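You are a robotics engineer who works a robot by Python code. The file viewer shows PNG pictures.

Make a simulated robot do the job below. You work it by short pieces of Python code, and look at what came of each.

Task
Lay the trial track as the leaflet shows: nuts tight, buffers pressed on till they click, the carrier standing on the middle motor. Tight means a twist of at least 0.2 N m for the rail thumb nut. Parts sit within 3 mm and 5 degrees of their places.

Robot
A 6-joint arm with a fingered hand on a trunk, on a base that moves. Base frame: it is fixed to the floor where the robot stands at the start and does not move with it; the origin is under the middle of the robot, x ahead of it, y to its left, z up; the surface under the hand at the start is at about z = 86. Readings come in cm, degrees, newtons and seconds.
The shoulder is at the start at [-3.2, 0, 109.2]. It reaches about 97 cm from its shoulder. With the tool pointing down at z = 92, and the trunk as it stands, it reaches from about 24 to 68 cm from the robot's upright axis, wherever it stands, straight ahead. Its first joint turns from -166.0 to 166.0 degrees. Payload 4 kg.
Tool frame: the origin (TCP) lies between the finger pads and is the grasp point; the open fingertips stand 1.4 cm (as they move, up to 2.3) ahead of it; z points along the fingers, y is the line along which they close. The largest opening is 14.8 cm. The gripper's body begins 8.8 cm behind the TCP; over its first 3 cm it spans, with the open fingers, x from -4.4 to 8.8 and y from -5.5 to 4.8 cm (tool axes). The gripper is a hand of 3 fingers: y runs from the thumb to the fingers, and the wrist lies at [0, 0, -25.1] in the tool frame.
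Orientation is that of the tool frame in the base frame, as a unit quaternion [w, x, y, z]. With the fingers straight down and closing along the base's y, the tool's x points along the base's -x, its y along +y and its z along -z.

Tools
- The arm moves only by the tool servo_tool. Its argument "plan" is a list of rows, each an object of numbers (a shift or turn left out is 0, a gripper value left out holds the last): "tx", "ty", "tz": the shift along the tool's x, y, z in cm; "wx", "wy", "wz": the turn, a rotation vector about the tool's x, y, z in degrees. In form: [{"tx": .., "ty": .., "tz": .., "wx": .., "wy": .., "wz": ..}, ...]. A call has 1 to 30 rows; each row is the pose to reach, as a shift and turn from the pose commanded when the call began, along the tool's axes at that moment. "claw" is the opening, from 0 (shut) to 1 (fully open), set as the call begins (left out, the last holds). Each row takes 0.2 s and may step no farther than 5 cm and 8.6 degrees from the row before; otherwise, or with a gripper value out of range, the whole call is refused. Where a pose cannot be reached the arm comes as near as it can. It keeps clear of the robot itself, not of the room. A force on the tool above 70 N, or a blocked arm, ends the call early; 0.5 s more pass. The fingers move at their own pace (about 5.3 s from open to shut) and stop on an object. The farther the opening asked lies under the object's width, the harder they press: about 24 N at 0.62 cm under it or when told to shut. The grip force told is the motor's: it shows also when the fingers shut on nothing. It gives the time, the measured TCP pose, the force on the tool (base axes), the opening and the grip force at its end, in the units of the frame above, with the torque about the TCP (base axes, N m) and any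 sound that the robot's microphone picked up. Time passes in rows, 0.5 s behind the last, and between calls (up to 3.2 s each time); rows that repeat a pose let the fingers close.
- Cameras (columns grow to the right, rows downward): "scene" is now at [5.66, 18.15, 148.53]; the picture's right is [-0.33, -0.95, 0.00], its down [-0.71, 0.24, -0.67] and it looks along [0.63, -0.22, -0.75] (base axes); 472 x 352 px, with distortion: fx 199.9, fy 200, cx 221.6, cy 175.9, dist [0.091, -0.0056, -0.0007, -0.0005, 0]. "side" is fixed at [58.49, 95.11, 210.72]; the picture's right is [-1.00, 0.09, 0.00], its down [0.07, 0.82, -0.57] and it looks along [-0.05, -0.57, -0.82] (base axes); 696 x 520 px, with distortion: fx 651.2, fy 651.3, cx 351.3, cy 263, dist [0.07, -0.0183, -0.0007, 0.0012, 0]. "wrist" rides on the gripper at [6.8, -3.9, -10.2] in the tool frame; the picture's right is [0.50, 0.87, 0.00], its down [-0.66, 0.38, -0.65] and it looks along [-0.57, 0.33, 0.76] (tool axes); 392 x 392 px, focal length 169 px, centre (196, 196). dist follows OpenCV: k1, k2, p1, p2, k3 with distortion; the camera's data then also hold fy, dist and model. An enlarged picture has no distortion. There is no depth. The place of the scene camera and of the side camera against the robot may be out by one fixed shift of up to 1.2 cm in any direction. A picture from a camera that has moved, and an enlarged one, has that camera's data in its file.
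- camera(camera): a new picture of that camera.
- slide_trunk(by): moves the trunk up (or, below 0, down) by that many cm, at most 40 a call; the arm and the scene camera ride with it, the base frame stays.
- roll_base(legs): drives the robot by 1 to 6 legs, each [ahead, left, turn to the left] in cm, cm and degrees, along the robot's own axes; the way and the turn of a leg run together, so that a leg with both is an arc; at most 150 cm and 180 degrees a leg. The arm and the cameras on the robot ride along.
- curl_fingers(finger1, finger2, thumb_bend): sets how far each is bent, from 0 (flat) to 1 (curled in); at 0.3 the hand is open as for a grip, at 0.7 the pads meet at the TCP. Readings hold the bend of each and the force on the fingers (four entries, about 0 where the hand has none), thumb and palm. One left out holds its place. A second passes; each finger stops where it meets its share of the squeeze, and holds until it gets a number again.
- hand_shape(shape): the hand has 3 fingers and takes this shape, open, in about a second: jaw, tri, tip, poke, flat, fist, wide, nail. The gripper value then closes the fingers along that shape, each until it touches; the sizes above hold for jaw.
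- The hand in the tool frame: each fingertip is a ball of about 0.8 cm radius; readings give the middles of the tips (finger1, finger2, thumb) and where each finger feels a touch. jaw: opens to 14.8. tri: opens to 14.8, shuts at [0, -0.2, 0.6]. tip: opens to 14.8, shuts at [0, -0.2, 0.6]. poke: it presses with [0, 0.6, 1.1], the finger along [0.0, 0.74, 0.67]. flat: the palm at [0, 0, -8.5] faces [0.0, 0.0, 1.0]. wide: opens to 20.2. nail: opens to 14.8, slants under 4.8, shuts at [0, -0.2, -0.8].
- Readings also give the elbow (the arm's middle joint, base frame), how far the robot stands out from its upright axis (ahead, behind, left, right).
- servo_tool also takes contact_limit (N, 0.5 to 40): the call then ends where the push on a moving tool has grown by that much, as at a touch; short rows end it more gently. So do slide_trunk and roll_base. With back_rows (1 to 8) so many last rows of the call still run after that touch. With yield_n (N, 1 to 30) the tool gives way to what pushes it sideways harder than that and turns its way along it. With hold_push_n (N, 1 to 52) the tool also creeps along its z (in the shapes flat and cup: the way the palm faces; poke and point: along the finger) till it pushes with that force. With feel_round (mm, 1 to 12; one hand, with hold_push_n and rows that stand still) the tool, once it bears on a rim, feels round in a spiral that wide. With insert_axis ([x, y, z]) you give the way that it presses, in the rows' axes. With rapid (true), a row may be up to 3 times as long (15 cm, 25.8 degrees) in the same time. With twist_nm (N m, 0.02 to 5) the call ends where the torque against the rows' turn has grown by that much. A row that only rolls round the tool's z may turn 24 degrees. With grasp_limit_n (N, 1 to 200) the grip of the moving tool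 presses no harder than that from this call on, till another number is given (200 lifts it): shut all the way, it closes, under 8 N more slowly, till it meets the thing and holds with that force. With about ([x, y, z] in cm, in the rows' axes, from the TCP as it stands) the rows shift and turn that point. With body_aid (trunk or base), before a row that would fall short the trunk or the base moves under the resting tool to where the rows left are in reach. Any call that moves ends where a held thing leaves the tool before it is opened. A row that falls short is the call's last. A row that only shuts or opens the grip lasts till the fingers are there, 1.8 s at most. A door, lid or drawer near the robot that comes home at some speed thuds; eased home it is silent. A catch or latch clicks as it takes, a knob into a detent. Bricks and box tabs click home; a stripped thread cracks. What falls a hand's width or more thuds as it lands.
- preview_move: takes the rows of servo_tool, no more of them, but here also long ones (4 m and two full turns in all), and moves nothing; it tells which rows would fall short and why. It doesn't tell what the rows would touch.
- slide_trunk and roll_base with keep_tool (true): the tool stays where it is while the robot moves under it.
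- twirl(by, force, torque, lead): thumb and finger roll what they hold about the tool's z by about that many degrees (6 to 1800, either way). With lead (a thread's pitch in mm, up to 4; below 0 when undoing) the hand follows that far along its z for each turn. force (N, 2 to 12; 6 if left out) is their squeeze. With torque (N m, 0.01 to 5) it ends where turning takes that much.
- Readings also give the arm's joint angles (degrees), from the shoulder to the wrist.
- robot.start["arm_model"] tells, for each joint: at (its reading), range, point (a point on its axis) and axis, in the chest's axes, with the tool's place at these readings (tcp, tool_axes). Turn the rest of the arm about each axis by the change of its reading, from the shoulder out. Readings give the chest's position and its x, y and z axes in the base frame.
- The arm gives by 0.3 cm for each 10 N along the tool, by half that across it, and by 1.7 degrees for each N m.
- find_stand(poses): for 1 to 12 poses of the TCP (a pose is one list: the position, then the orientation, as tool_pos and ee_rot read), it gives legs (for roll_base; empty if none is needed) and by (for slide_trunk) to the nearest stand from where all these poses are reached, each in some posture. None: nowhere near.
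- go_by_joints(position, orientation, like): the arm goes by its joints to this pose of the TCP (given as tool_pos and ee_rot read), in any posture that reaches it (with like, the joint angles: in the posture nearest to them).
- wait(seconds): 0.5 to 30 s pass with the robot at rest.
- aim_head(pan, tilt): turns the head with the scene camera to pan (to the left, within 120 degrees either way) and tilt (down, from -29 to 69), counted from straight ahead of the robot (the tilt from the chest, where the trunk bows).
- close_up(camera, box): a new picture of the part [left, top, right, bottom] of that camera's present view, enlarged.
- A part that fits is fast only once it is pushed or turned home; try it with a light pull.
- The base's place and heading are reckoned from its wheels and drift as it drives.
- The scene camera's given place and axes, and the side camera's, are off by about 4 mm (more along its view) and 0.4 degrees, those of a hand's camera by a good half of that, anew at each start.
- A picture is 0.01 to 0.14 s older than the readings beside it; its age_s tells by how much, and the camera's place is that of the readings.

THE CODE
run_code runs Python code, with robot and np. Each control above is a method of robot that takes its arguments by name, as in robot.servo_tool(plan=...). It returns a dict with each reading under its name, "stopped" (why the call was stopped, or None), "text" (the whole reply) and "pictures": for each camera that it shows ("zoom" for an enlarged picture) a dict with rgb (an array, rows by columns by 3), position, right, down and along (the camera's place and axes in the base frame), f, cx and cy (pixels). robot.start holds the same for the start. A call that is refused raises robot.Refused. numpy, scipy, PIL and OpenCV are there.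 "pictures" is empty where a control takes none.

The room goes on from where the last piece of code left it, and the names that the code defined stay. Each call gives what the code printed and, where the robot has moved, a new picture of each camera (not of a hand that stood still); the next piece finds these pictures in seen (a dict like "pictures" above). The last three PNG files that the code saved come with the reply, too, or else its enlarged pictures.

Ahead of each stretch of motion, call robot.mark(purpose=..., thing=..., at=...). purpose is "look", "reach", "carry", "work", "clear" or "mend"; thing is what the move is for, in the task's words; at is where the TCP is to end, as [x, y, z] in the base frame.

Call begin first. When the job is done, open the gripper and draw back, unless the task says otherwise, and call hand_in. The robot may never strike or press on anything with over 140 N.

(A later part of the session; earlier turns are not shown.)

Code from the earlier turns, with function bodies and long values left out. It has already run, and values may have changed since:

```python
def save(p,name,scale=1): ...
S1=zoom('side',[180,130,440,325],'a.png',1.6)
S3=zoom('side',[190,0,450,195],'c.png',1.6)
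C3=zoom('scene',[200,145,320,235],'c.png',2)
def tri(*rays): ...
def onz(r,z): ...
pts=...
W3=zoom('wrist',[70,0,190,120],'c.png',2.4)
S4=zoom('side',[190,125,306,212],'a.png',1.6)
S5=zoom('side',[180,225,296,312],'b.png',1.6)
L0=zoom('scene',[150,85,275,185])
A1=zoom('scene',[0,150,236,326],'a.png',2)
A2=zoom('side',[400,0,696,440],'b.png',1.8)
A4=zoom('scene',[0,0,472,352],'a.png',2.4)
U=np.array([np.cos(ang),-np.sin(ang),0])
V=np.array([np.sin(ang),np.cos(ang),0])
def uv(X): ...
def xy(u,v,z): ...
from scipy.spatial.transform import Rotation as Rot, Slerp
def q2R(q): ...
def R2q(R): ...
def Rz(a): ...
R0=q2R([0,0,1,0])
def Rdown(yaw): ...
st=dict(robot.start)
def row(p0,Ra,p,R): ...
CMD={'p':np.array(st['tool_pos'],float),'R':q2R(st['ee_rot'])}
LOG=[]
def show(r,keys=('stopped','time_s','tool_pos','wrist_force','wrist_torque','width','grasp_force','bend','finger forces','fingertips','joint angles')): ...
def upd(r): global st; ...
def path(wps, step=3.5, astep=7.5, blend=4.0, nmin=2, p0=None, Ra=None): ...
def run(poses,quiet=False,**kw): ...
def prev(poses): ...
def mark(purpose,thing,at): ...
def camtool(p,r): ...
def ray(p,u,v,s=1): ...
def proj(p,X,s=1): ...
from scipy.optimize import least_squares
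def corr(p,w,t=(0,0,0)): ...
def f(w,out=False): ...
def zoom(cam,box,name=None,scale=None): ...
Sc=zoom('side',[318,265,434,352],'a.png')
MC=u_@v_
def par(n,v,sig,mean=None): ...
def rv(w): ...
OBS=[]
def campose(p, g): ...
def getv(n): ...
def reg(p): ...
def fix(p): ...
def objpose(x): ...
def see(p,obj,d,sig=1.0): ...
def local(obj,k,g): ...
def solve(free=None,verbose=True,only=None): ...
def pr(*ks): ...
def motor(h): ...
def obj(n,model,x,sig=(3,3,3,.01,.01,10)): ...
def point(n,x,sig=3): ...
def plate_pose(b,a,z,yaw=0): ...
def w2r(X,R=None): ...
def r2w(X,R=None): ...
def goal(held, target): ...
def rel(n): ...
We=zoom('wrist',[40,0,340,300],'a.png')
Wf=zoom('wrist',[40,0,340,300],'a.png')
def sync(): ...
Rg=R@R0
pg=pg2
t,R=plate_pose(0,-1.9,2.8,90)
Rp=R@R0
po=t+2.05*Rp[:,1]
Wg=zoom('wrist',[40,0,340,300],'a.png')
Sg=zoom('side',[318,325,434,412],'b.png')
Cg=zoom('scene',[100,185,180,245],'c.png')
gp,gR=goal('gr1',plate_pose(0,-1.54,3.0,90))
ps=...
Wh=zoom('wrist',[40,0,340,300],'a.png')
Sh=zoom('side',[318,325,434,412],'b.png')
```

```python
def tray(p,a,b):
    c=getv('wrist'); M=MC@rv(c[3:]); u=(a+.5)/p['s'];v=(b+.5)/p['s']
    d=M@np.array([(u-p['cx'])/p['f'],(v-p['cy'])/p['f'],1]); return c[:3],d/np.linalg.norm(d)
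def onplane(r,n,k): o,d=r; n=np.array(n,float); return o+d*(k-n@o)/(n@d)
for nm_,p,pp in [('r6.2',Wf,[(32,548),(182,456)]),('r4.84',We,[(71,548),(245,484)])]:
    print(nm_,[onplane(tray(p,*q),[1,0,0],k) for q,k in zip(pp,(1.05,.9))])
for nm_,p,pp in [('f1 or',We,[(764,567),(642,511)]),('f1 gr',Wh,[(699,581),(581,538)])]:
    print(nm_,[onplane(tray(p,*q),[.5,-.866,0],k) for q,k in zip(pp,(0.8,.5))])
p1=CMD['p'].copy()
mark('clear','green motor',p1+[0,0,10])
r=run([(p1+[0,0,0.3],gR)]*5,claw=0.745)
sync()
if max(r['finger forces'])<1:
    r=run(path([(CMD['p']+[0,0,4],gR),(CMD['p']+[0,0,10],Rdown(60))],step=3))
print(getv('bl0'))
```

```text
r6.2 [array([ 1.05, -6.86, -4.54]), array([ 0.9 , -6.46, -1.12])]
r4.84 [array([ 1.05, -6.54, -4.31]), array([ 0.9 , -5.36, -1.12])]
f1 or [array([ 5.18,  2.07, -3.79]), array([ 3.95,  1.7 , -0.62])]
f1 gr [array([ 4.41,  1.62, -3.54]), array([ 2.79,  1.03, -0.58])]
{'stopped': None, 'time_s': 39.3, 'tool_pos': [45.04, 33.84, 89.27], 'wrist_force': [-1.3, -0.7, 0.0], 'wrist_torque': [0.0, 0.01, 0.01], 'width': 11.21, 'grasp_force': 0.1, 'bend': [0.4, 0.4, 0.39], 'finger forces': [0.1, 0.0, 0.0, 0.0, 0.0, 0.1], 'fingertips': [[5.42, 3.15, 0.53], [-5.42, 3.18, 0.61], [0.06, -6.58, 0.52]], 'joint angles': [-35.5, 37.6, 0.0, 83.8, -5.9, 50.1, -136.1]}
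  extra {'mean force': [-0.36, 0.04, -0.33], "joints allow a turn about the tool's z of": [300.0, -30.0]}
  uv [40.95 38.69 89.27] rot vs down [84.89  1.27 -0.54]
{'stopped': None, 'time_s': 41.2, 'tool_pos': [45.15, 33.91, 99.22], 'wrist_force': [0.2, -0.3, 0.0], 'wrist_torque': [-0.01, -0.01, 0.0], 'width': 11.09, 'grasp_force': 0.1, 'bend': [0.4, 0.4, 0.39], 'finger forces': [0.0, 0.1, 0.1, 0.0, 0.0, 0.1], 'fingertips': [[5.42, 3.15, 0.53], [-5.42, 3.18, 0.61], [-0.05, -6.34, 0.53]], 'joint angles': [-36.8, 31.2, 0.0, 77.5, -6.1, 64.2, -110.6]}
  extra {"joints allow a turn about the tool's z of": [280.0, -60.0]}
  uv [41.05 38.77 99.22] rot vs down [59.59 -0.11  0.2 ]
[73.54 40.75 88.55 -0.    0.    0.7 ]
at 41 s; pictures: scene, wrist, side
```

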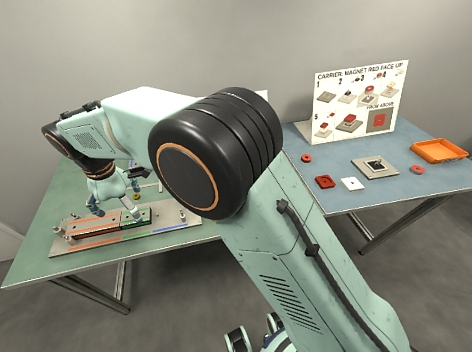

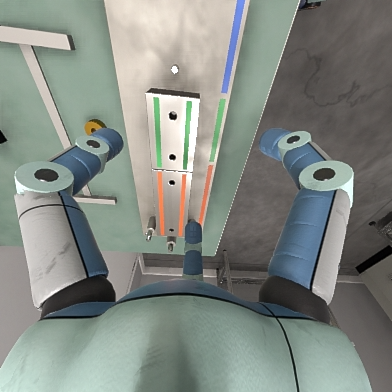

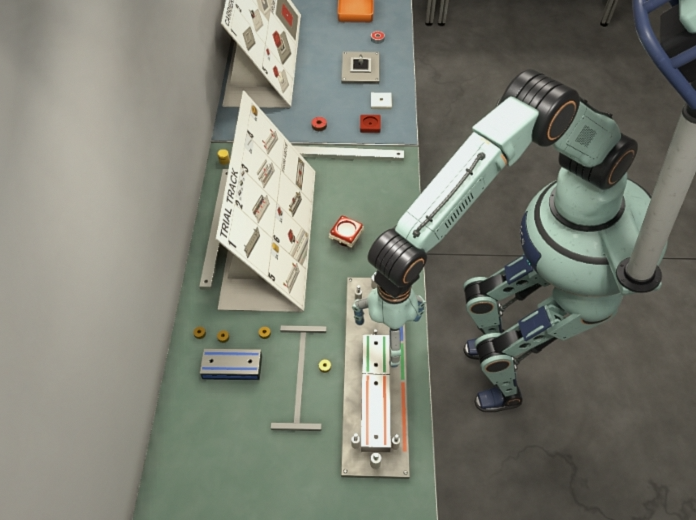

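```python
AM=robot.start['arm_model']
def fk(q,r=None,chest=None):
    r=r or st
    cp,cR=(np.array(r['chest position']),np.array(r['chest axes']).T) if chest is None else chest
    R=np.eye(3);t=np.zeros(3);Pj=[];Aj=[]
    for i in range(7):
        p=np.array(AM['point'][i]);a=np.array(AM['axis'][i])
        Pj.append(cp+cR@(R@p+t));Aj.append(cR@R@a)
        if np.linalg.norm(a)>0:
            Q=rv(a/np.linalg.norm(a)*(q[i]-AM['at'][i])); t=R@(p-Q@p)+t; R=R@Q
    return cp+cR@(R@np.array(AM['tcp'])+t), cR@R@np.array(AM['tool_axes']).T, np.array(Pj),np.array(Aj)
p,R,Pj,Aj=fk(st['joint angles']); print(p,st['tool_pos'],Rot.from_matrix(R@q2R(st['ee_rot']).T).as_rotvec(degrees=True),Pj[3],st['elbow'])
p,R,Pj,Aj=fk(robot.start['joint angles'],robot.start)
A4['cam']='scene';A4['s']=2.4;A2['cam']='side';A2['s']=1.8
def sil(p,a,b,Pj,Aj):
    o,d=ray(fix(p),a,b,p['s']); w=Pj[5]; ax=Aj[4]; n=np.cross(d,ax); n/=np.linalg.norm(n)
    dist=(o-w)@n; s=np.linalg.lstsq(np.array([d,-ax]).T,w-o,rcond=None)[0]
    e1=Aj[5]; e2=np.cross(ax,e1)
    return 'along %.1f dist %.2f'%(s[1],abs(dist)), np.sign(dist)*np.array([n@e1,n@e2])
for a,b in [(790,124),(830,127),(880,132),(935,137)]: print('scene',sil(A4,a,b,Pj,Aj))
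for a,b in [(940,90),(970,120),(1030,121),(1110,119)]: print('side',sil(S3,a,b,Pj,Aj))
p,R,Pj,Aj=fk(LOG[3]['joint angles'],LOG[3])
for a,b in [(642,265),(700,170),(770,75),(950,430),(1050,390),(1100,320),(440,390),(900,740)]: print('top',sil(Sc,a,b,Pj,Aj))
L0['cam']='scene';L0['s']=1;A1['cam']='scene';A1['s']=2
def fr(p,a,b): return ray(fix(p),a,b,p['s'])
print('leaf tl',uv(tri(fr(S5,356,131),fr(L0,37,60))[0]),'tr',uv(tri(fr(S3,232,381),fr(A4,669,207))[0]))
print('back corner',uv(onplane(fr(S5,344,134),V,26.8)))
print('wall',uv(onz(fr(A1,0,436),0)),uv(onz(fr(A1,75,422),0)))
print('table back',uv(onz(fr(S5,136,0),85.6)),uv(onz(fr(S5,0,690),85.6)),'front',uv(onz(fr(S1,1052,820),85.6)))
print('rail2',uv(onz(fr(S5,252,535),86.85)),uv(onz(fr(S4,354,458),86.85)),'buf2',uv(onz(fr(S4,319,264),88.3)))
print('rail1',uv(tri(fr(S1,930,100),fr(C3,837,438),fr(W3,488,86))[0]))
x=onz(fr(S5,455,509),85.8);print('prop',uv(x),uv(onplane(fr(S5,510,280),V,x@V)),'foot',uv(onz(fr(S5,362,800),85.8)))
```

```text
[45.09 33.89 99.3 ] [45.15, 33.91, 99.22] [ 0.03 -0.17  0.13] [ 19.43  13.59 136.05] [19.37, 13.77, 136.19]
scene ('along -5.1 dist 4.18', array([ 0.11, -0.99]))
scene ('along -10.4 dist 4.10', array([ 0.11, -0.99]))
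scene ('along -15.4 dist 4.07', array([ 0.1 , -0.99]))
scene ('along -19.5 dist 4.03', array([ 0.1 , -0.99]))
side ('along -3.0 dist 2.75', array([ 0.54, -0.84]))
side ('along -4.2 dist 4.10', array([ 0.55, -0.83]))
side ('along -6.8 dist 4.43', array([ 0.55, -0.83]))
side ('along -10.2 dist 4.73', array([ 0.55, -0.83]))
top ('along -3.3 dist 3.19', array([-0.95,  0.32]))
top ('along -5.1 dist 3.45', array([-0.95,  0.32]))
top ('along -7.2 dist 3.56', array([-0.95,  0.32]))
top ('along -4.4 dist 2.55', array([ 0.96, -0.27]))
top ('along -6.0 dist 3.43', array([ 0.97, -0.26]))
top ('along -7.5 dist 3.35', array([ 0.97, -0.26]))
top ('along 0.6 dist 4.47', array([-0.94,  0.33]))
top ('along 0.2 dist 5.11', array([ 0.97, -0.24]))
leaf tl [ 74.46  26.75 111.92] tr [ 74.17 -15.18 111.97]
back corner [ 74.7   26.8  111.94]
wall [ 88.4  156.49   0.  ] [ 88.28 144.48   0.  ]
table back [87.95  2.94 85.6 ] [87.79 23.84 85.6 ] front [32.11 29.09 85.6 ]
rail2 [82.11 20.1  86.85] [ 81.79 -13.12  86.85] buf2 [ 83.3  -18.89  88.3 ]
rail1 [ 37.64 -21.24  86.86]
prop [77.6  18.54 85.8 ] [74.85 18.54 95.42] foot [78.69 26.77 85.8 ]
at 41 s; pictures: none, as the robot has not moved
```

```python
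Wi=zoom('wrist',[60,0,330,270],'c.png')
mark('reach','blue motor',xy(75.1,42.1,87.9))
r=upd(robot.slide_trunk(by=7.2,keep_tool=True)); print(r['text']); sync()
Si=zoom('side',[400,100,696,420],'a.png')
```

```text
time_s: 43.0
tool_pos: [45.08, 33.96, 99.16]
ee_rot: [-0.002, -0.498, 0.867, 0.0]
wrist_force: [-0.7, -0.3, -0.1]
wrist_torque: [-0.03, 0.01, 0.01]
width: 11.14
grasp_force: 0.1
shape: jaw
bend: [0.4, 0.4, 0.39]
finger forces: [0.1, 0.1, 0.0, 0.1, 0.0, 0.0]
fingertips: [[5.42, 3.15, 0.53], [-5.42, 3.18, 0.61], [0.05, -6.22, 0.61]]
joint angles: [-36.9, 37.6, 0.0, 86.8, -3.3, 52.5, -110.9]
elbow: [21.59, 15.42, 142.7]
trunk travel left (down, up): [-31.6, 0.1]
robot x, y, heading: [-0.11, 0.19, 0.1]
stands out: [52.7, 26.0, 42.1, 26.0]
chest position: [-3.77, -0.0, 116.87]
chest axes: [[0.9973, 0.0001, -0.0738], [-0.0001, 1.0, 0.0001], [0.0738, -0.0001, 0.9973]]
head pan, tilt: [-19.0, 48.2]
at 43 s; pictures: scene, wrist, side, c.png, a.png
```

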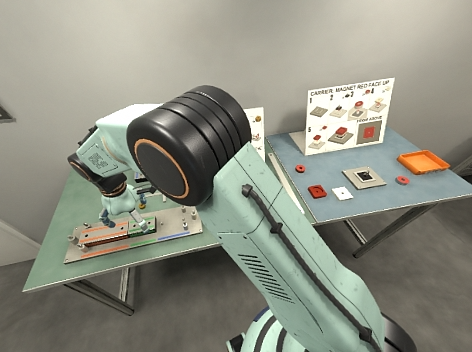

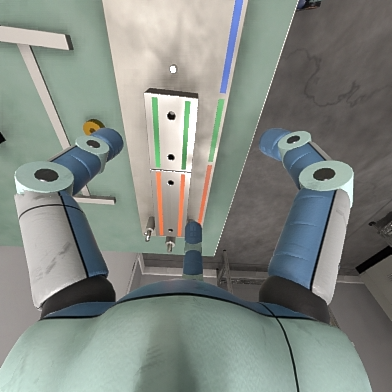

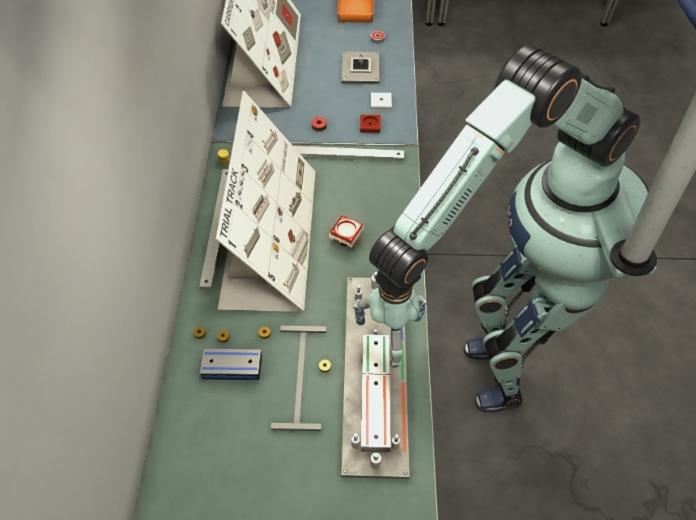

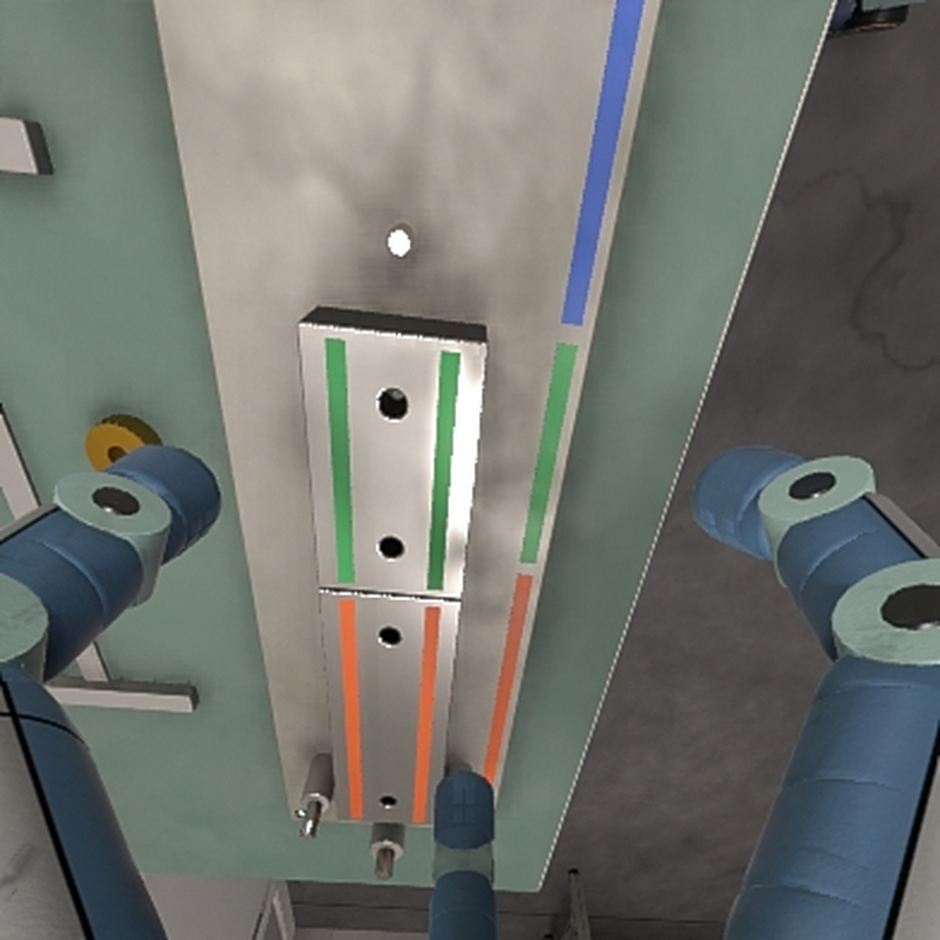

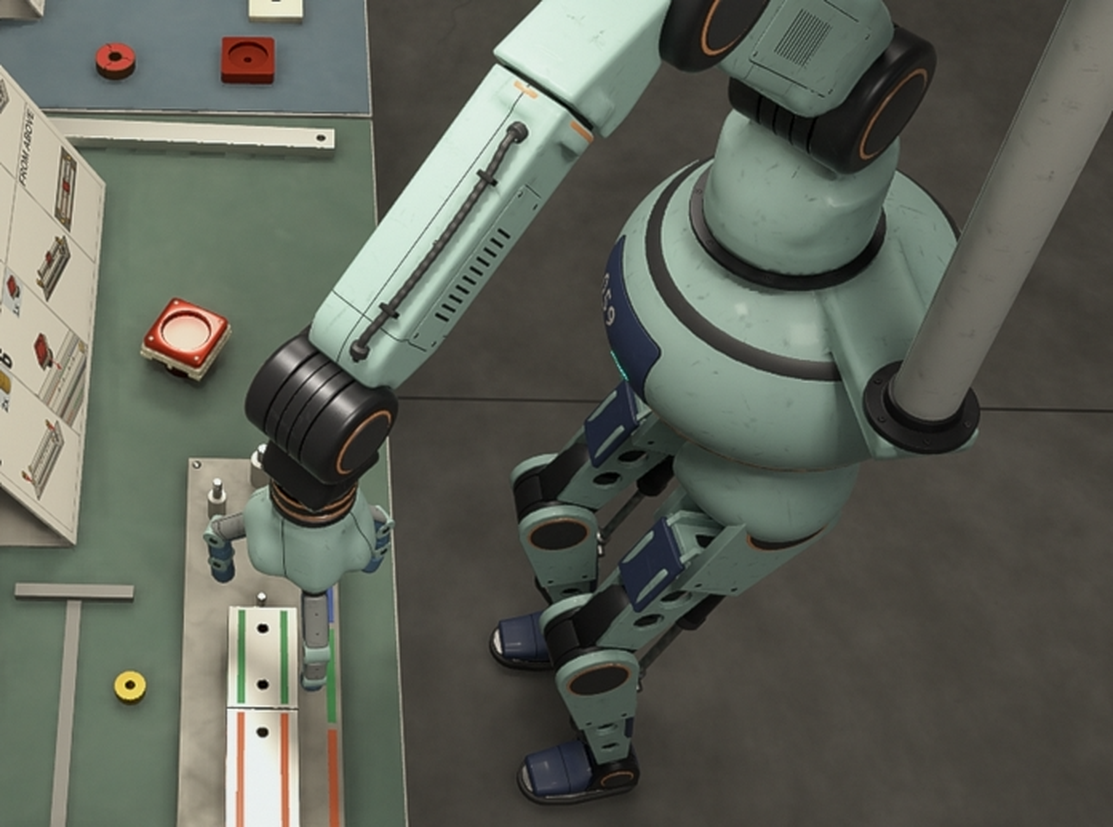

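```python
for a,b in [(603,290),(612,355),(645,405)]:
    print(onplane(fr(Si,a,b),[0,1,0],0),uv(onz(fr(Si,a,b),85.6)),uv(onz(fr(Si,a,b),83)))
CH0=(np.array([-3.77+0.11,-0.19,116.87]),np.array(st['chest axes']).T)
def chest_at(u,v,h): return xy(u,v,0)+Rz(h)@CH0[0], Rz(h)@CH0[1]
def ik(p,R,chest=None,q0=None):
    q0=np.array(st['joint angles'] if q0 is None else q0,float); I=[0,1,3,4,5,6]
    def f(x):
        q=q0.copy();q[I]=x; a,B,_,_=fk(q,chest=chest); return np.r_[a-p,Rot.from_matrix(B@R.T).as_rotvec()*25]
    s=least_squares(f,q0[I]); q=q0.copy();q[I]=s.x; return q,np.linalg.norm(s.fun)
def Ruv(yaw,lean_u=0,lean_v=0):
    # yaw in table frame; lean: wrist displaced toward +u / +v by these degrees
    return rv(V*lean_u-U*lean_v)@Rdown(yaw-6.45)
for s_ in [(19,9),(18,10)]:
    ch=chest_at(*s_,-6.45); print(s_)
    for nm_,p,R,j6 in [('blue pick',xy(75.1,42.1,87.9),Ruv(0),-60),('blue up',xy(75.1,42.1,98),Ruv(0),-60),('blue place',xy(41.9,30.1,89),Ruv(90),-140),('blue hover',xy(41.9,30.1,98),Ruv(90),-140),('rail1',xy(54.2,-20.5,87),Ruv(0),-130),('rail1 pl',xy(39,40.5,91),Ruv(90),-130),('rail1 pl',xy(39,40.5,98),Ruv(90),-130),('rail2',xy(82.5,3.5,87),Ruv(-90,3),0),('rail2 up',xy(82,3.5,110),Ruv(-90,0),0),('rail2 up2',xy(79,3.5,116),Ruv(-90,-10),0)]:
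        print(nm_,*ik(p,R,ch,[0,40,0,80,0,60,j6]))
```

```text
[12.43  0.   90.88] [10.82 -2.97 85.6 ] [10.06 -5.12 83.  ]
[ 9.49  0.   80.68] [10.86  4.84 85.6 ] [10.11  2.85 83.  ]
[ 4.25  0.   71.7 ] [ 8.51 10.49 85.6 ] [ 7.71  8.62 83.  ]
(19, 9)
blue pick [-30.33  60.31   0.    61.03  -2.61  55.04 -58.23] 1.2545897134313367e-09
blue up [-30.66  51.93   0.    60.22  -2.4   64.23 -58.35] 4.658258610627473e-10
blue place [ -41.93   26.35    0.    140.04  -15.23   10.84 -123.17] 3.5934628317491966e-10
blue hover [ -42.75   10.68    0.    139.08   -6.29   27.27 -131.73] 4.467445537406713e-13
rail1 [  39.08   39.22    0.    112.17    6.2    25.45 -134.6 ] 3.2409650059704303e-09
rail1 pl [ -56.9    27.9     0.    129.21  -10.     20.87 -113.81] 3.907976992872528e-14
rail1 pl [ -57.56   17.85    0.    128.21   -6.78   31.86 -116.74] 1.6159936350808265e-14
rail2 [ 4.63 60.47  0.   61.22  0.11 57.08 -4.68] 7.443860280794187e-09
rail2 up [ 4.88 41.55  0.   58.75  0.36 75.49 -4.96] 3.185680356145905e-09
rail2 up2 [ 5.57 26.44  0.   75.96  1.52 63.45 -6.08] 1.3889335745602073e-09
(18, 10)
blue pick [-29.15  60.93   0.    59.59  -2.5   55.81 -59.5 ] 1.0941570659467445e-09
blue up [-29.47  52.61   0.    58.77  -2.3   64.96 -59.62] 4.0302190062009957e-10
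blue place [ -39.4    26.29    0.    139.86  -14.34   10.93 -126.58] 3.592475044284793e-10
blue hover [ -40.17   10.66    0.    138.9    -5.96   27.33 -134.6 ] 8.793732560722091e-14
rail1 [  39.25   40.39    0.    109.24    5.85   27.21 -134.38] 1.670576751674683e-10
rail1 pl [ -54.79   27.57    0.    129.7    -9.89   20.57 -116.01] 2.276235494460898e-13
rail1 pl [ -55.44   17.44    0.    128.7    -6.66   31.64 -118.95] 6.852749061262963e-14
rail2 [ 5.41 62.45  0.   56.93  0.13 59.4  -5.47] 2.4266238967377054e-14
rail2 up [ 5.71 43.89  0.   54.38  0.42 77.52 -5.78] 3.324615659889933e-14
rail2 up2 [ 6.5  28.3   0.   72.86  1.75 64.7  -7.04] 2.7875751826663568e-09
at 43 s; pictures: none, as the robot has not moved
```

```python
obj('gr2',motor(2.5),[43.4,39,89.6,0,0,90])
see(Wi,'plate',{'p2':(399,242),'blLi':(560,323),'blLo':(582,326),'gRi':(557,343),'gRo':(578,345),'gLi':(519,562),'gLo':(535,564),'oRi':(517,574),'oRo':(532,575)})
see(Wi,'gr2',{'h2':(393,404),'h1':(391,547),'s1':(324,338),'s2':(344,340),'s3':(441,350),'s4':(460,352),'s5':(339,581),'s6':(354,583),'s7':(427,589),'s8':(442,590)})
see(Sh,'gr2',{'h1':(556,378),'s5':(462,446),'s6':(491,447),'s7':(623,451),'s8':(651,451)},1.5)
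solve(); pr('wrist','plate'); print(rel('gr2'))
mark('reach','blue motor',xy(75.1,42.1,87.9))
r=upd(robot.roll_base(legs=[[18.4,5.8,-6.5]])); print(r['text'])
CMD['R']=q2R(r['ee_rot']); sync()
print(uv(list(r['robot x, y, heading'][:2])+[0]),uv(r['tool_pos']))
```

```text
rms 0.7003793257705576 n 329
  big wrist view7 plate bL [-3.    3.33]
wrist [  7.13  -3.75 -10.13  -0.17  -0.05   0.23] +- [0.06 0.05 0.26 0.07 0.08 0.08]
plate [43.5  40.47 86.69 -0.   -0.    0.08] +- [0.04 0.05 0.26 0.01 0.01 0.08]
[-0.05 -1.55  2.97 -0.   -0.   90.09]
time_s: 45.1
tool_pos: [67.37, 33.22, 99.2]
ee_rot: [0.0, -0.447, 0.894, 0.0]
wrist_force: [0.8, 0.5, 0.3]
wrist_torque: [-0.02, -0.05, -0.02]
width: 11.14
grasp_force: 0.1
shape: jaw
bend: [0.4, 0.4, 0.39]
finger forces: [0.1, 0.0, 0.0, 0.0, 0.0, 0.0]
fingertips: [[5.42, 3.15, 0.53], [-5.42, 3.18, 0.61], [0.05, -6.22, 0.61]]
joint angles: [-36.9, 37.6, 0.0, 86.7, -3.3, 52.5, -110.9]
elbow: [42.01, 17.46, 142.43]
trunk travel left (down, up): [-31.3, 0.3]
robot x, y, heading: [18.63, 5.35, -6.3]
stands out: [52.8, 26.0, 42.1, 26.0]
chest position: [14.8, 5.25, 116.83]
chest axes: [[0.9907, -0.1139, -0.0739], [0.1143, 0.9934, 0.0001], [0.0734, -0.0085, 0.9973]]
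head pan, tilt: [-19.0, 48.2]
[17.91  7.41  0.  ] [63.21 40.58 99.2 ]
at 45 s; pictures: scene, wrist, side
```

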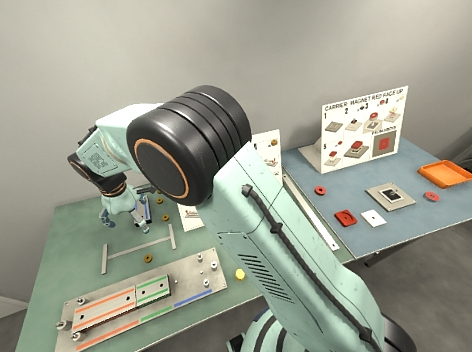

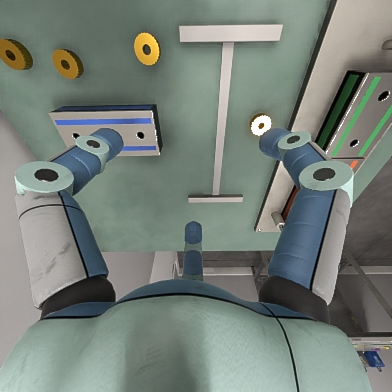

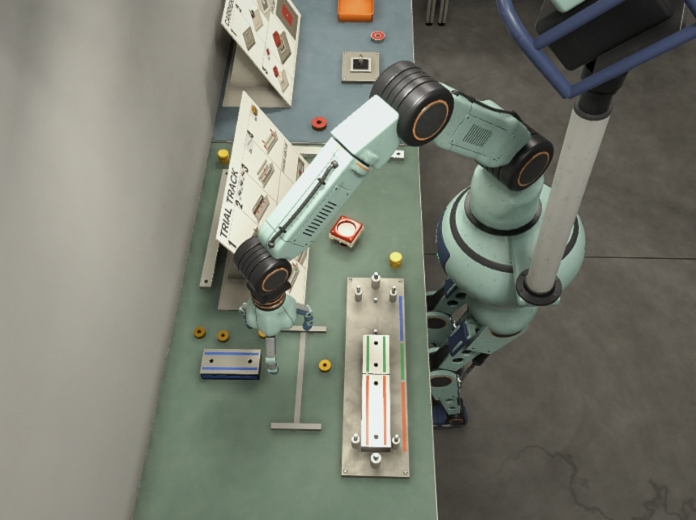

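```python
par('stand1',np.zeros(3),[1.5,1.5,1.5]); STAND='stand1'
_z=zoom
def zoom(*a,**k):
    z=_z(*a,**k); z['stand']=STAND; return z
Wj=zoom('wrist',[0,10,196,206],'a.png')
Wk=zoom('wrist',[196,10,392,206],'b.png')
Sj=zoom('side',[180,310,296,397],'c.png')
```

```text
at 45 s; pictures: a.png, b.png, c.png
```

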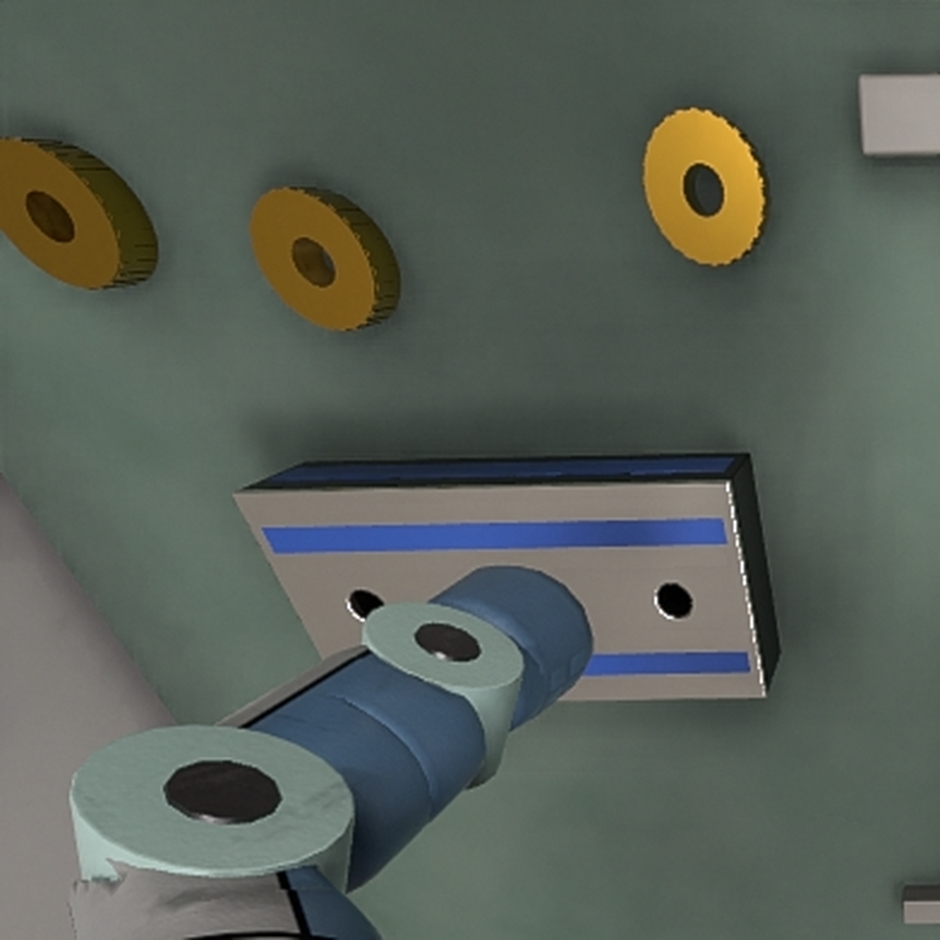

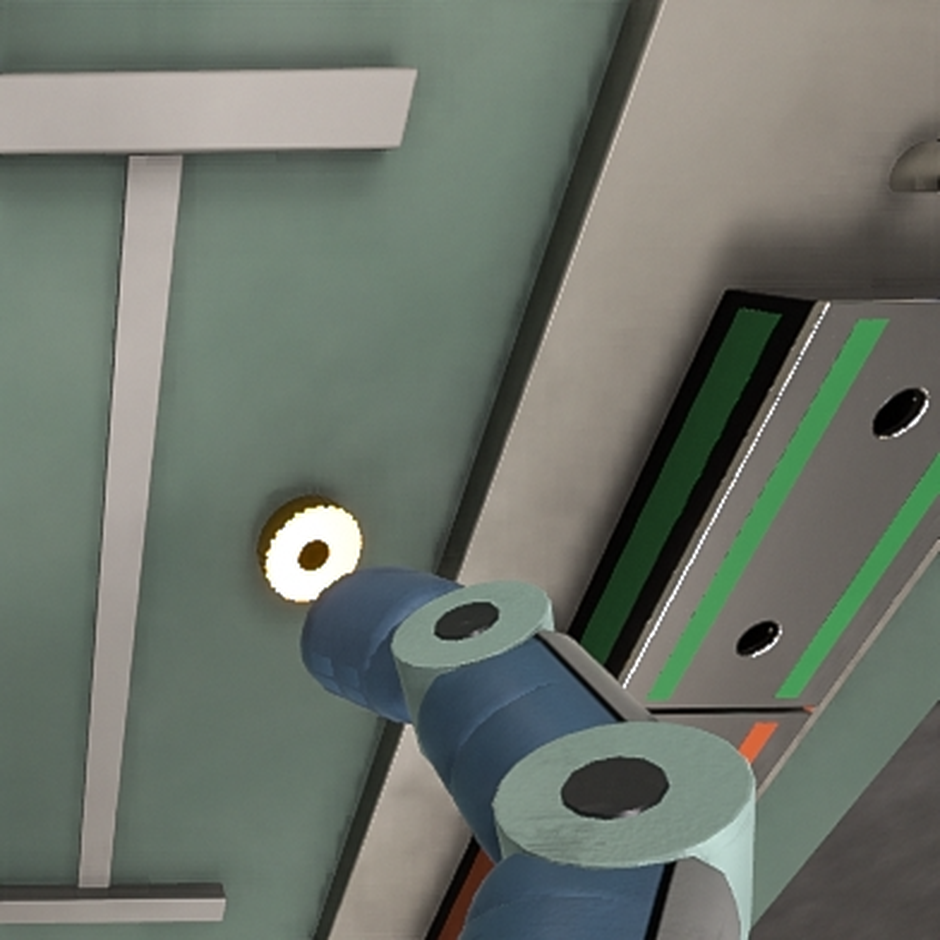

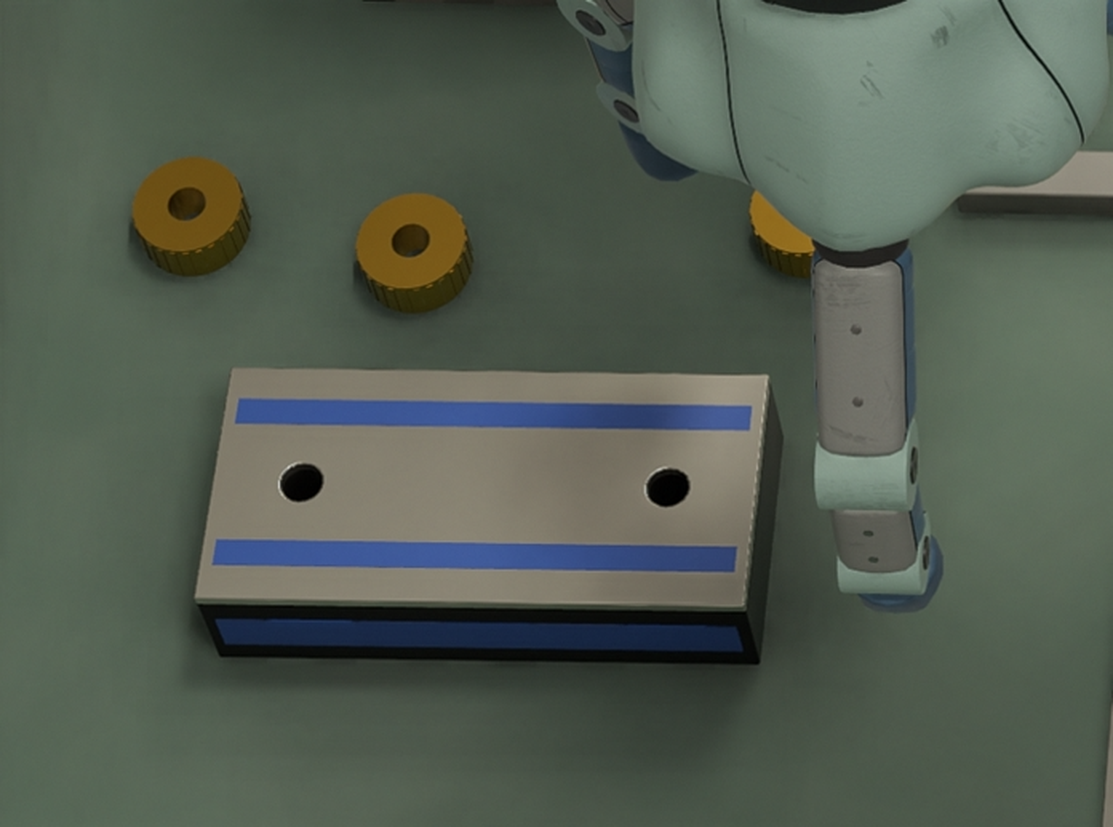

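```python
for n,x in [('n1',[81.6,33,86.8]),('n2',[76.4,33.7,86.8]),('n3',[67.6,32.6,86.8]),('n4',[54.2,40.2,86.8])]:
    point(n,x)
    for p,a,b,s in pts[n]: see(p,n,{'o':(a,b)})
see(Wj,'n1',{'o':(50,217)},1.5);see(Wj,'n2',{'o':(313,262)},1.5);see(Wj,'n3',{'o':(703,189)},1.5);see(Wk,'n4',{'o':(313,555)},1.5)
see(Sj,'n1',{'o':(186,203)},1.5);see(Sj,'n2',{'o':(410,240)},1.5);see(Sg,'n4',{'o':(68,380)},1.5);see(Wg,'n4',{'o':(49,304)})
see(Wj,'bl0',{'h2':(673,600),'s1':(723,517),'s2':(727,544),'s3':(746,652),'s4':(750,672),'s5':(261,527),'s6':(275,554),'c4':(232,492),'c2':(766,698)},1.5)
see(Sj,'bl0',{'h1':(301,482),'h2':(667,487),'s1':(751,406),'s2':(749,431),'s3':(736,547),'s4':(734,572),'s5':(238,398),'s6':(234,423),'s7':(216,539),'s8':(212,565)},1.5)
see(Wk,'gr2',{'h2':(901,412),'h1':(759,639),'s1':(859,318),'s2':(890,318),'s5':(646,700),'s6':(668,700),'s7':(775,698),'s8':(796,698)},1.5)
solve(free=['stand1',Wj['view'],'n1','n2','n3','n4','bl0']); pr('stand1','n1','n2','n3','n4','bl0')
t,R=w2r(*objpose(getv('bl0'))); Rg=R@R0
pg=t+Rg[:,1]*1.6-Rg[:,0]*1.4; pg[2]=87.9
ps=path([(pg+[0,0,7],Rg),(pg+[0,0,3.2],Rg)],step=3,blend=3)
print(len(ps),prev(ps))
mark('reach','blue motor',pg)
r=run(ps,claw=0.68)
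Wl=zoom('wrist',[40,0,340,300],'a.png')
```

```text
rms 0.4997863867594772 n 47
stand1 [-0.22  0.12  0.21] +- [0.05 0.05 0.09]
n1 [81.63 32.98 86.79  0.    0.    0.  ] +- [0.03 0.03 0.05 0.   0.   0.  ]
n2 [76.42 33.77 86.76 -0.    0.   -0.  ] +- [0.03 0.02 0.05 0.   0.   0.  ]
n3 [67.59 32.63 86.72  0.    0.   -0.  ] +- [0.03 0.02 0.07 0.   0.   0.  ]
n4 [54.13 40.25 86.73 -0.   -0.    0.  ] +- [0.02 0.02 0.03 0.   0.   0.  ]
bl0 [73.56 40.72 88.53  0.   -0.    0.56] +- [0.01 0.01 0.03 0.01 0.01 0.09]
12 every row is in reach
{'stopped': None, 'time_s': 47.9, 'tool_pos': [79.44, 33.38, 91.06], 'wrist_force': [0.3, -0.1, 0.2], 'wrist_torque': [0.01, -0.01, -0.01], 'width': 9.98, 'grasp_force': 0.0, 'bend': [0.43, 0.43, 0.43], 'finger forces': [0.0, 0.0, 0.1, 0.0, 0.0, 0.0], 'fingertips': [[5.0, 2.91, 0.62], [-4.99, 2.86, 0.58], [-0.03, -5.79, 0.66]], 'joint angles': [-31.7, 61.5, 0.0, 52.7, -2.8, 62.4, -57.6]}
  extra {"joints allow a turn about the tool's z of": [230.0, -110.0]}
  uv [75.19 42.09 91.06] rot vs down [-5.96 -0.34  0.02]
at 48 s; pictures: scene, wrist, side, a.png
```

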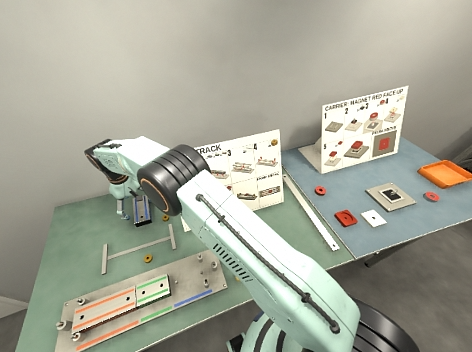

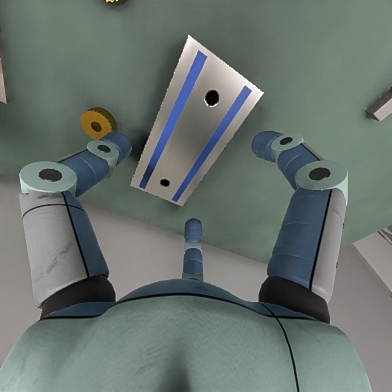

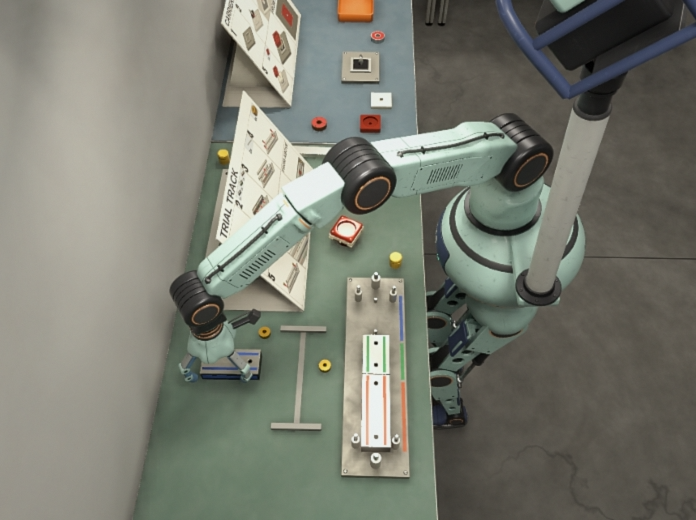

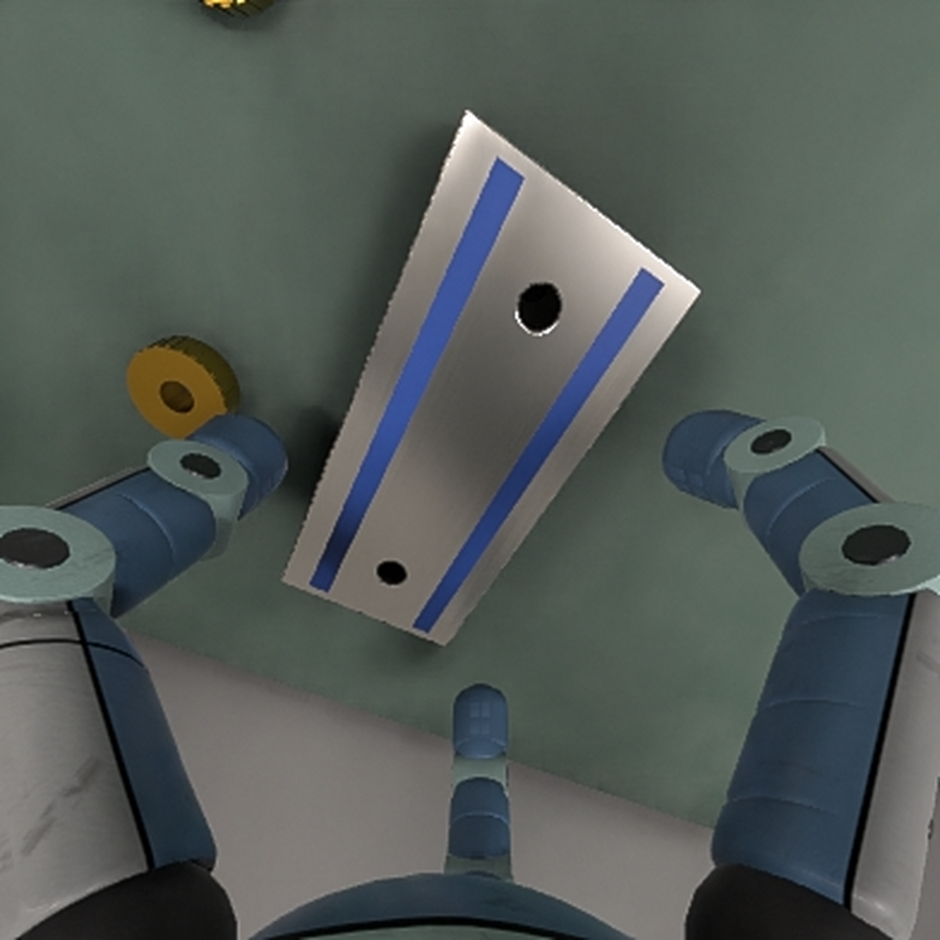

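```python
see(Wl,'bl0',{'h1':(392,573),'h2':(540,307),'c1':(467,110),'c2':(700,291),'c3':(443,646),'c4':(283,580),'s1':(498,156),'s2':(525,177),'s3':(643,266),'s4':(665,284),'s5':(309,586),'s6':(327,592),'s7':(412,627),'s8':(427,633)})
see(Wl,'n2',{'o':(176,397)})
solve(free=['stand1',Wj['view'],Wl['view'],'n2','bl0']); pr('stand1','bl0',Wl['view'])
sync()
t,R=w2r(*objpose(getv('bl0'))); Rg=R@R0
pg2=t+Rg[:,1]*1.55-Rg[:,0]*1.4; pg2[2]=87.9; print(pg2-pg); pg=pg2
mark('reach','blue motor',pg)
r=run(path([(pg,Rg)],step=1.5),contact_limit=6)
if not r['stopped']:
    r=run([(pg,Rg)]*2,claw=0.0)
```

```text
rms 0.6191252132937152 n 54
stand1 [-0.13  0.14  0.17] +- [0.04 0.04 0.07]
bl0 [73.56 40.72 88.52  0.   -0.    0.6 ] +- [0.01 0.01 0.02 0.01 0.01 0.07]
view10 [ 0.07  0.01  0.04 -0.01  0.02  0.05] +- [0.04 0.03 0.02 0.08 0.08 0.07]
[-0.09 -0.05  0.  ]
{'stopped': None, 'time_s': 49.7, 'tool_pos': [79.28, 33.44, 87.93], 'wrist_force': [0.2, -1.1, 1.1], 'wrist_torque': [0.01, -0.01, -0.01], 'width': 9.98, 'grasp_force': 0.1, 'bend': [0.43, 0.43, 0.43], 'finger forces': [0.0, 0.0, 0.1, 0.0, 0.0, 0.0], 'fingertips': [[5.0, 2.91, 0.62], [-4.99, 2.86, 0.58], [-0.03, -5.79, 0.66]], 'joint angles': [-31.6, 64.2, 0.0, 52.7, -2.8, 59.6, -57.6]}
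  extra {"joints allow a turn about the tool's z of": [230.0, -110.0]}
  uv [75.02 42.13 87.93] rot vs down [-5.84 -0.34  0.02]
{'stopped': None, 'time_s': 52.6, 'tool_pos': [79.28, 33.47, 87.92], 'wrist_force': [0.4, 2.1, -0.3], 'wrist_torque': [-0.02, 0.02, -0.02], 'width': 6.05, 'grasp_force': 24.3, 'bend': [0.66, 0.67, 0.47], 'finger forces': [15.5, 15.6, 0.0, 0.1, 29.5, 0.1], 'fingertips': [[1.32, 1.5, 0.03], [-1.16, 1.55, 0.14], [-0.02, -5.1, 0.63]], 'joint angles': [-31.6, 64.3, 0.0, 52.5, -3.0, 59.8, -57.4]}
  extra {'mean force': [0.32, 0.84, -0.06], 'touch': [[1.35, 1.05, 0.16], [-1.16, 1.01, 0.21], [-0.03, -4.55, 0.62]], "joints allow a turn about the tool's z of": [230.0, -110.0]}
  uv [75.02 42.16 87.92] rot vs down [-6.07 -0.46  0.02]
at 53 s; pictures: scene, wrist, side
```

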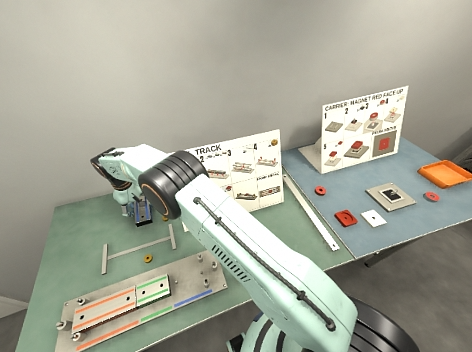

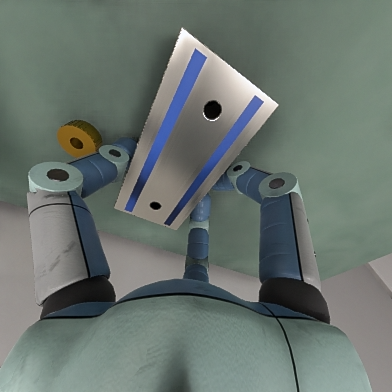

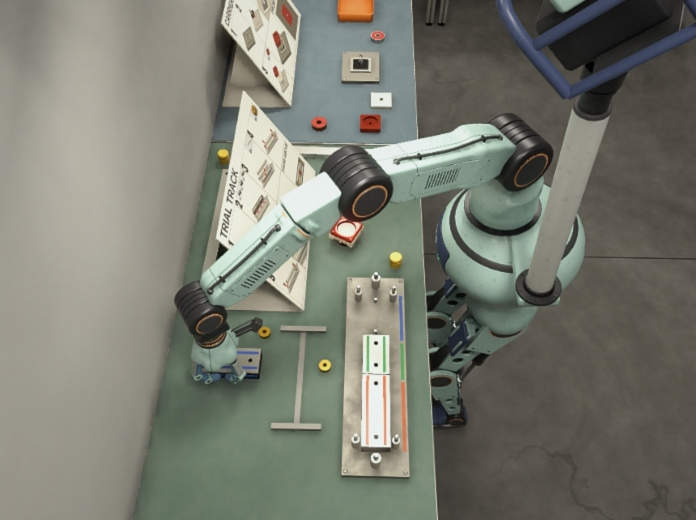

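```python
t,R=w2r(*plate_pose(0,-12.2,3,90)); Rp=R@R0
po=t+2.0*Rp[:,1]-1.4*Rp[:,0]; po[2]=96.0
mark('carry','blue motor',[po[0],po[1],89.1])
ps=path([(pg+[0,0,8]-U*1,Rg),(xy(55,38,98),Ruv(55)),(po+[0,0,1.5],Rp),(po,Rp)],step=3.3,astep=7,blend=3.5)
print(len(ps),prev(ps))
assert prev(ps).startswith('every')
r=run(ps)
Wm=zoom('wrist',[40,0,340,300],'a.png')
Sm=zoom('side',[318,265,434,352],'b.png')
Cm=zoom('scene',[150,240,230,300],'c.png')
```

```text
18 every row is in reach
{'stopped': None, 'time_s': 56.9, 'tool_pos': [44.55, 24.71, 96.1], 'wrist_force': [-0.1, 0.1, -6.1], 'wrist_torque': [0.11, 0.09, -0.02], 'width': 6.13, 'grasp_force': 24.1, 'bend': [0.66, 0.67, 0.45], 'finger forces': [16.0, 15.7, 0.0, 0.0, 31.7, 0.0], 'fingertips': [[1.47, 1.21, 0.26], [-1.18, 1.12, 0.19], [0.0, -5.31, 0.56]], 'joint angles': [-43.5, 15.2, 0.0, 137.0, -6.2, 24.6, -130.9]}
  extra {'touch': [[1.35, 0.67, 0.36], [-1.2, 0.72, 0.36], [-0.04, -4.97, 0.6]], "joints allow a turn about the tool's z of": [300.0, -40.0]}
  uv [41.49 29.56 96.1 ] rot vs down [83.52  0.26  0.23]
at 57 s; pictures: scene, wrist, side, a.png, b.png, c.png
```

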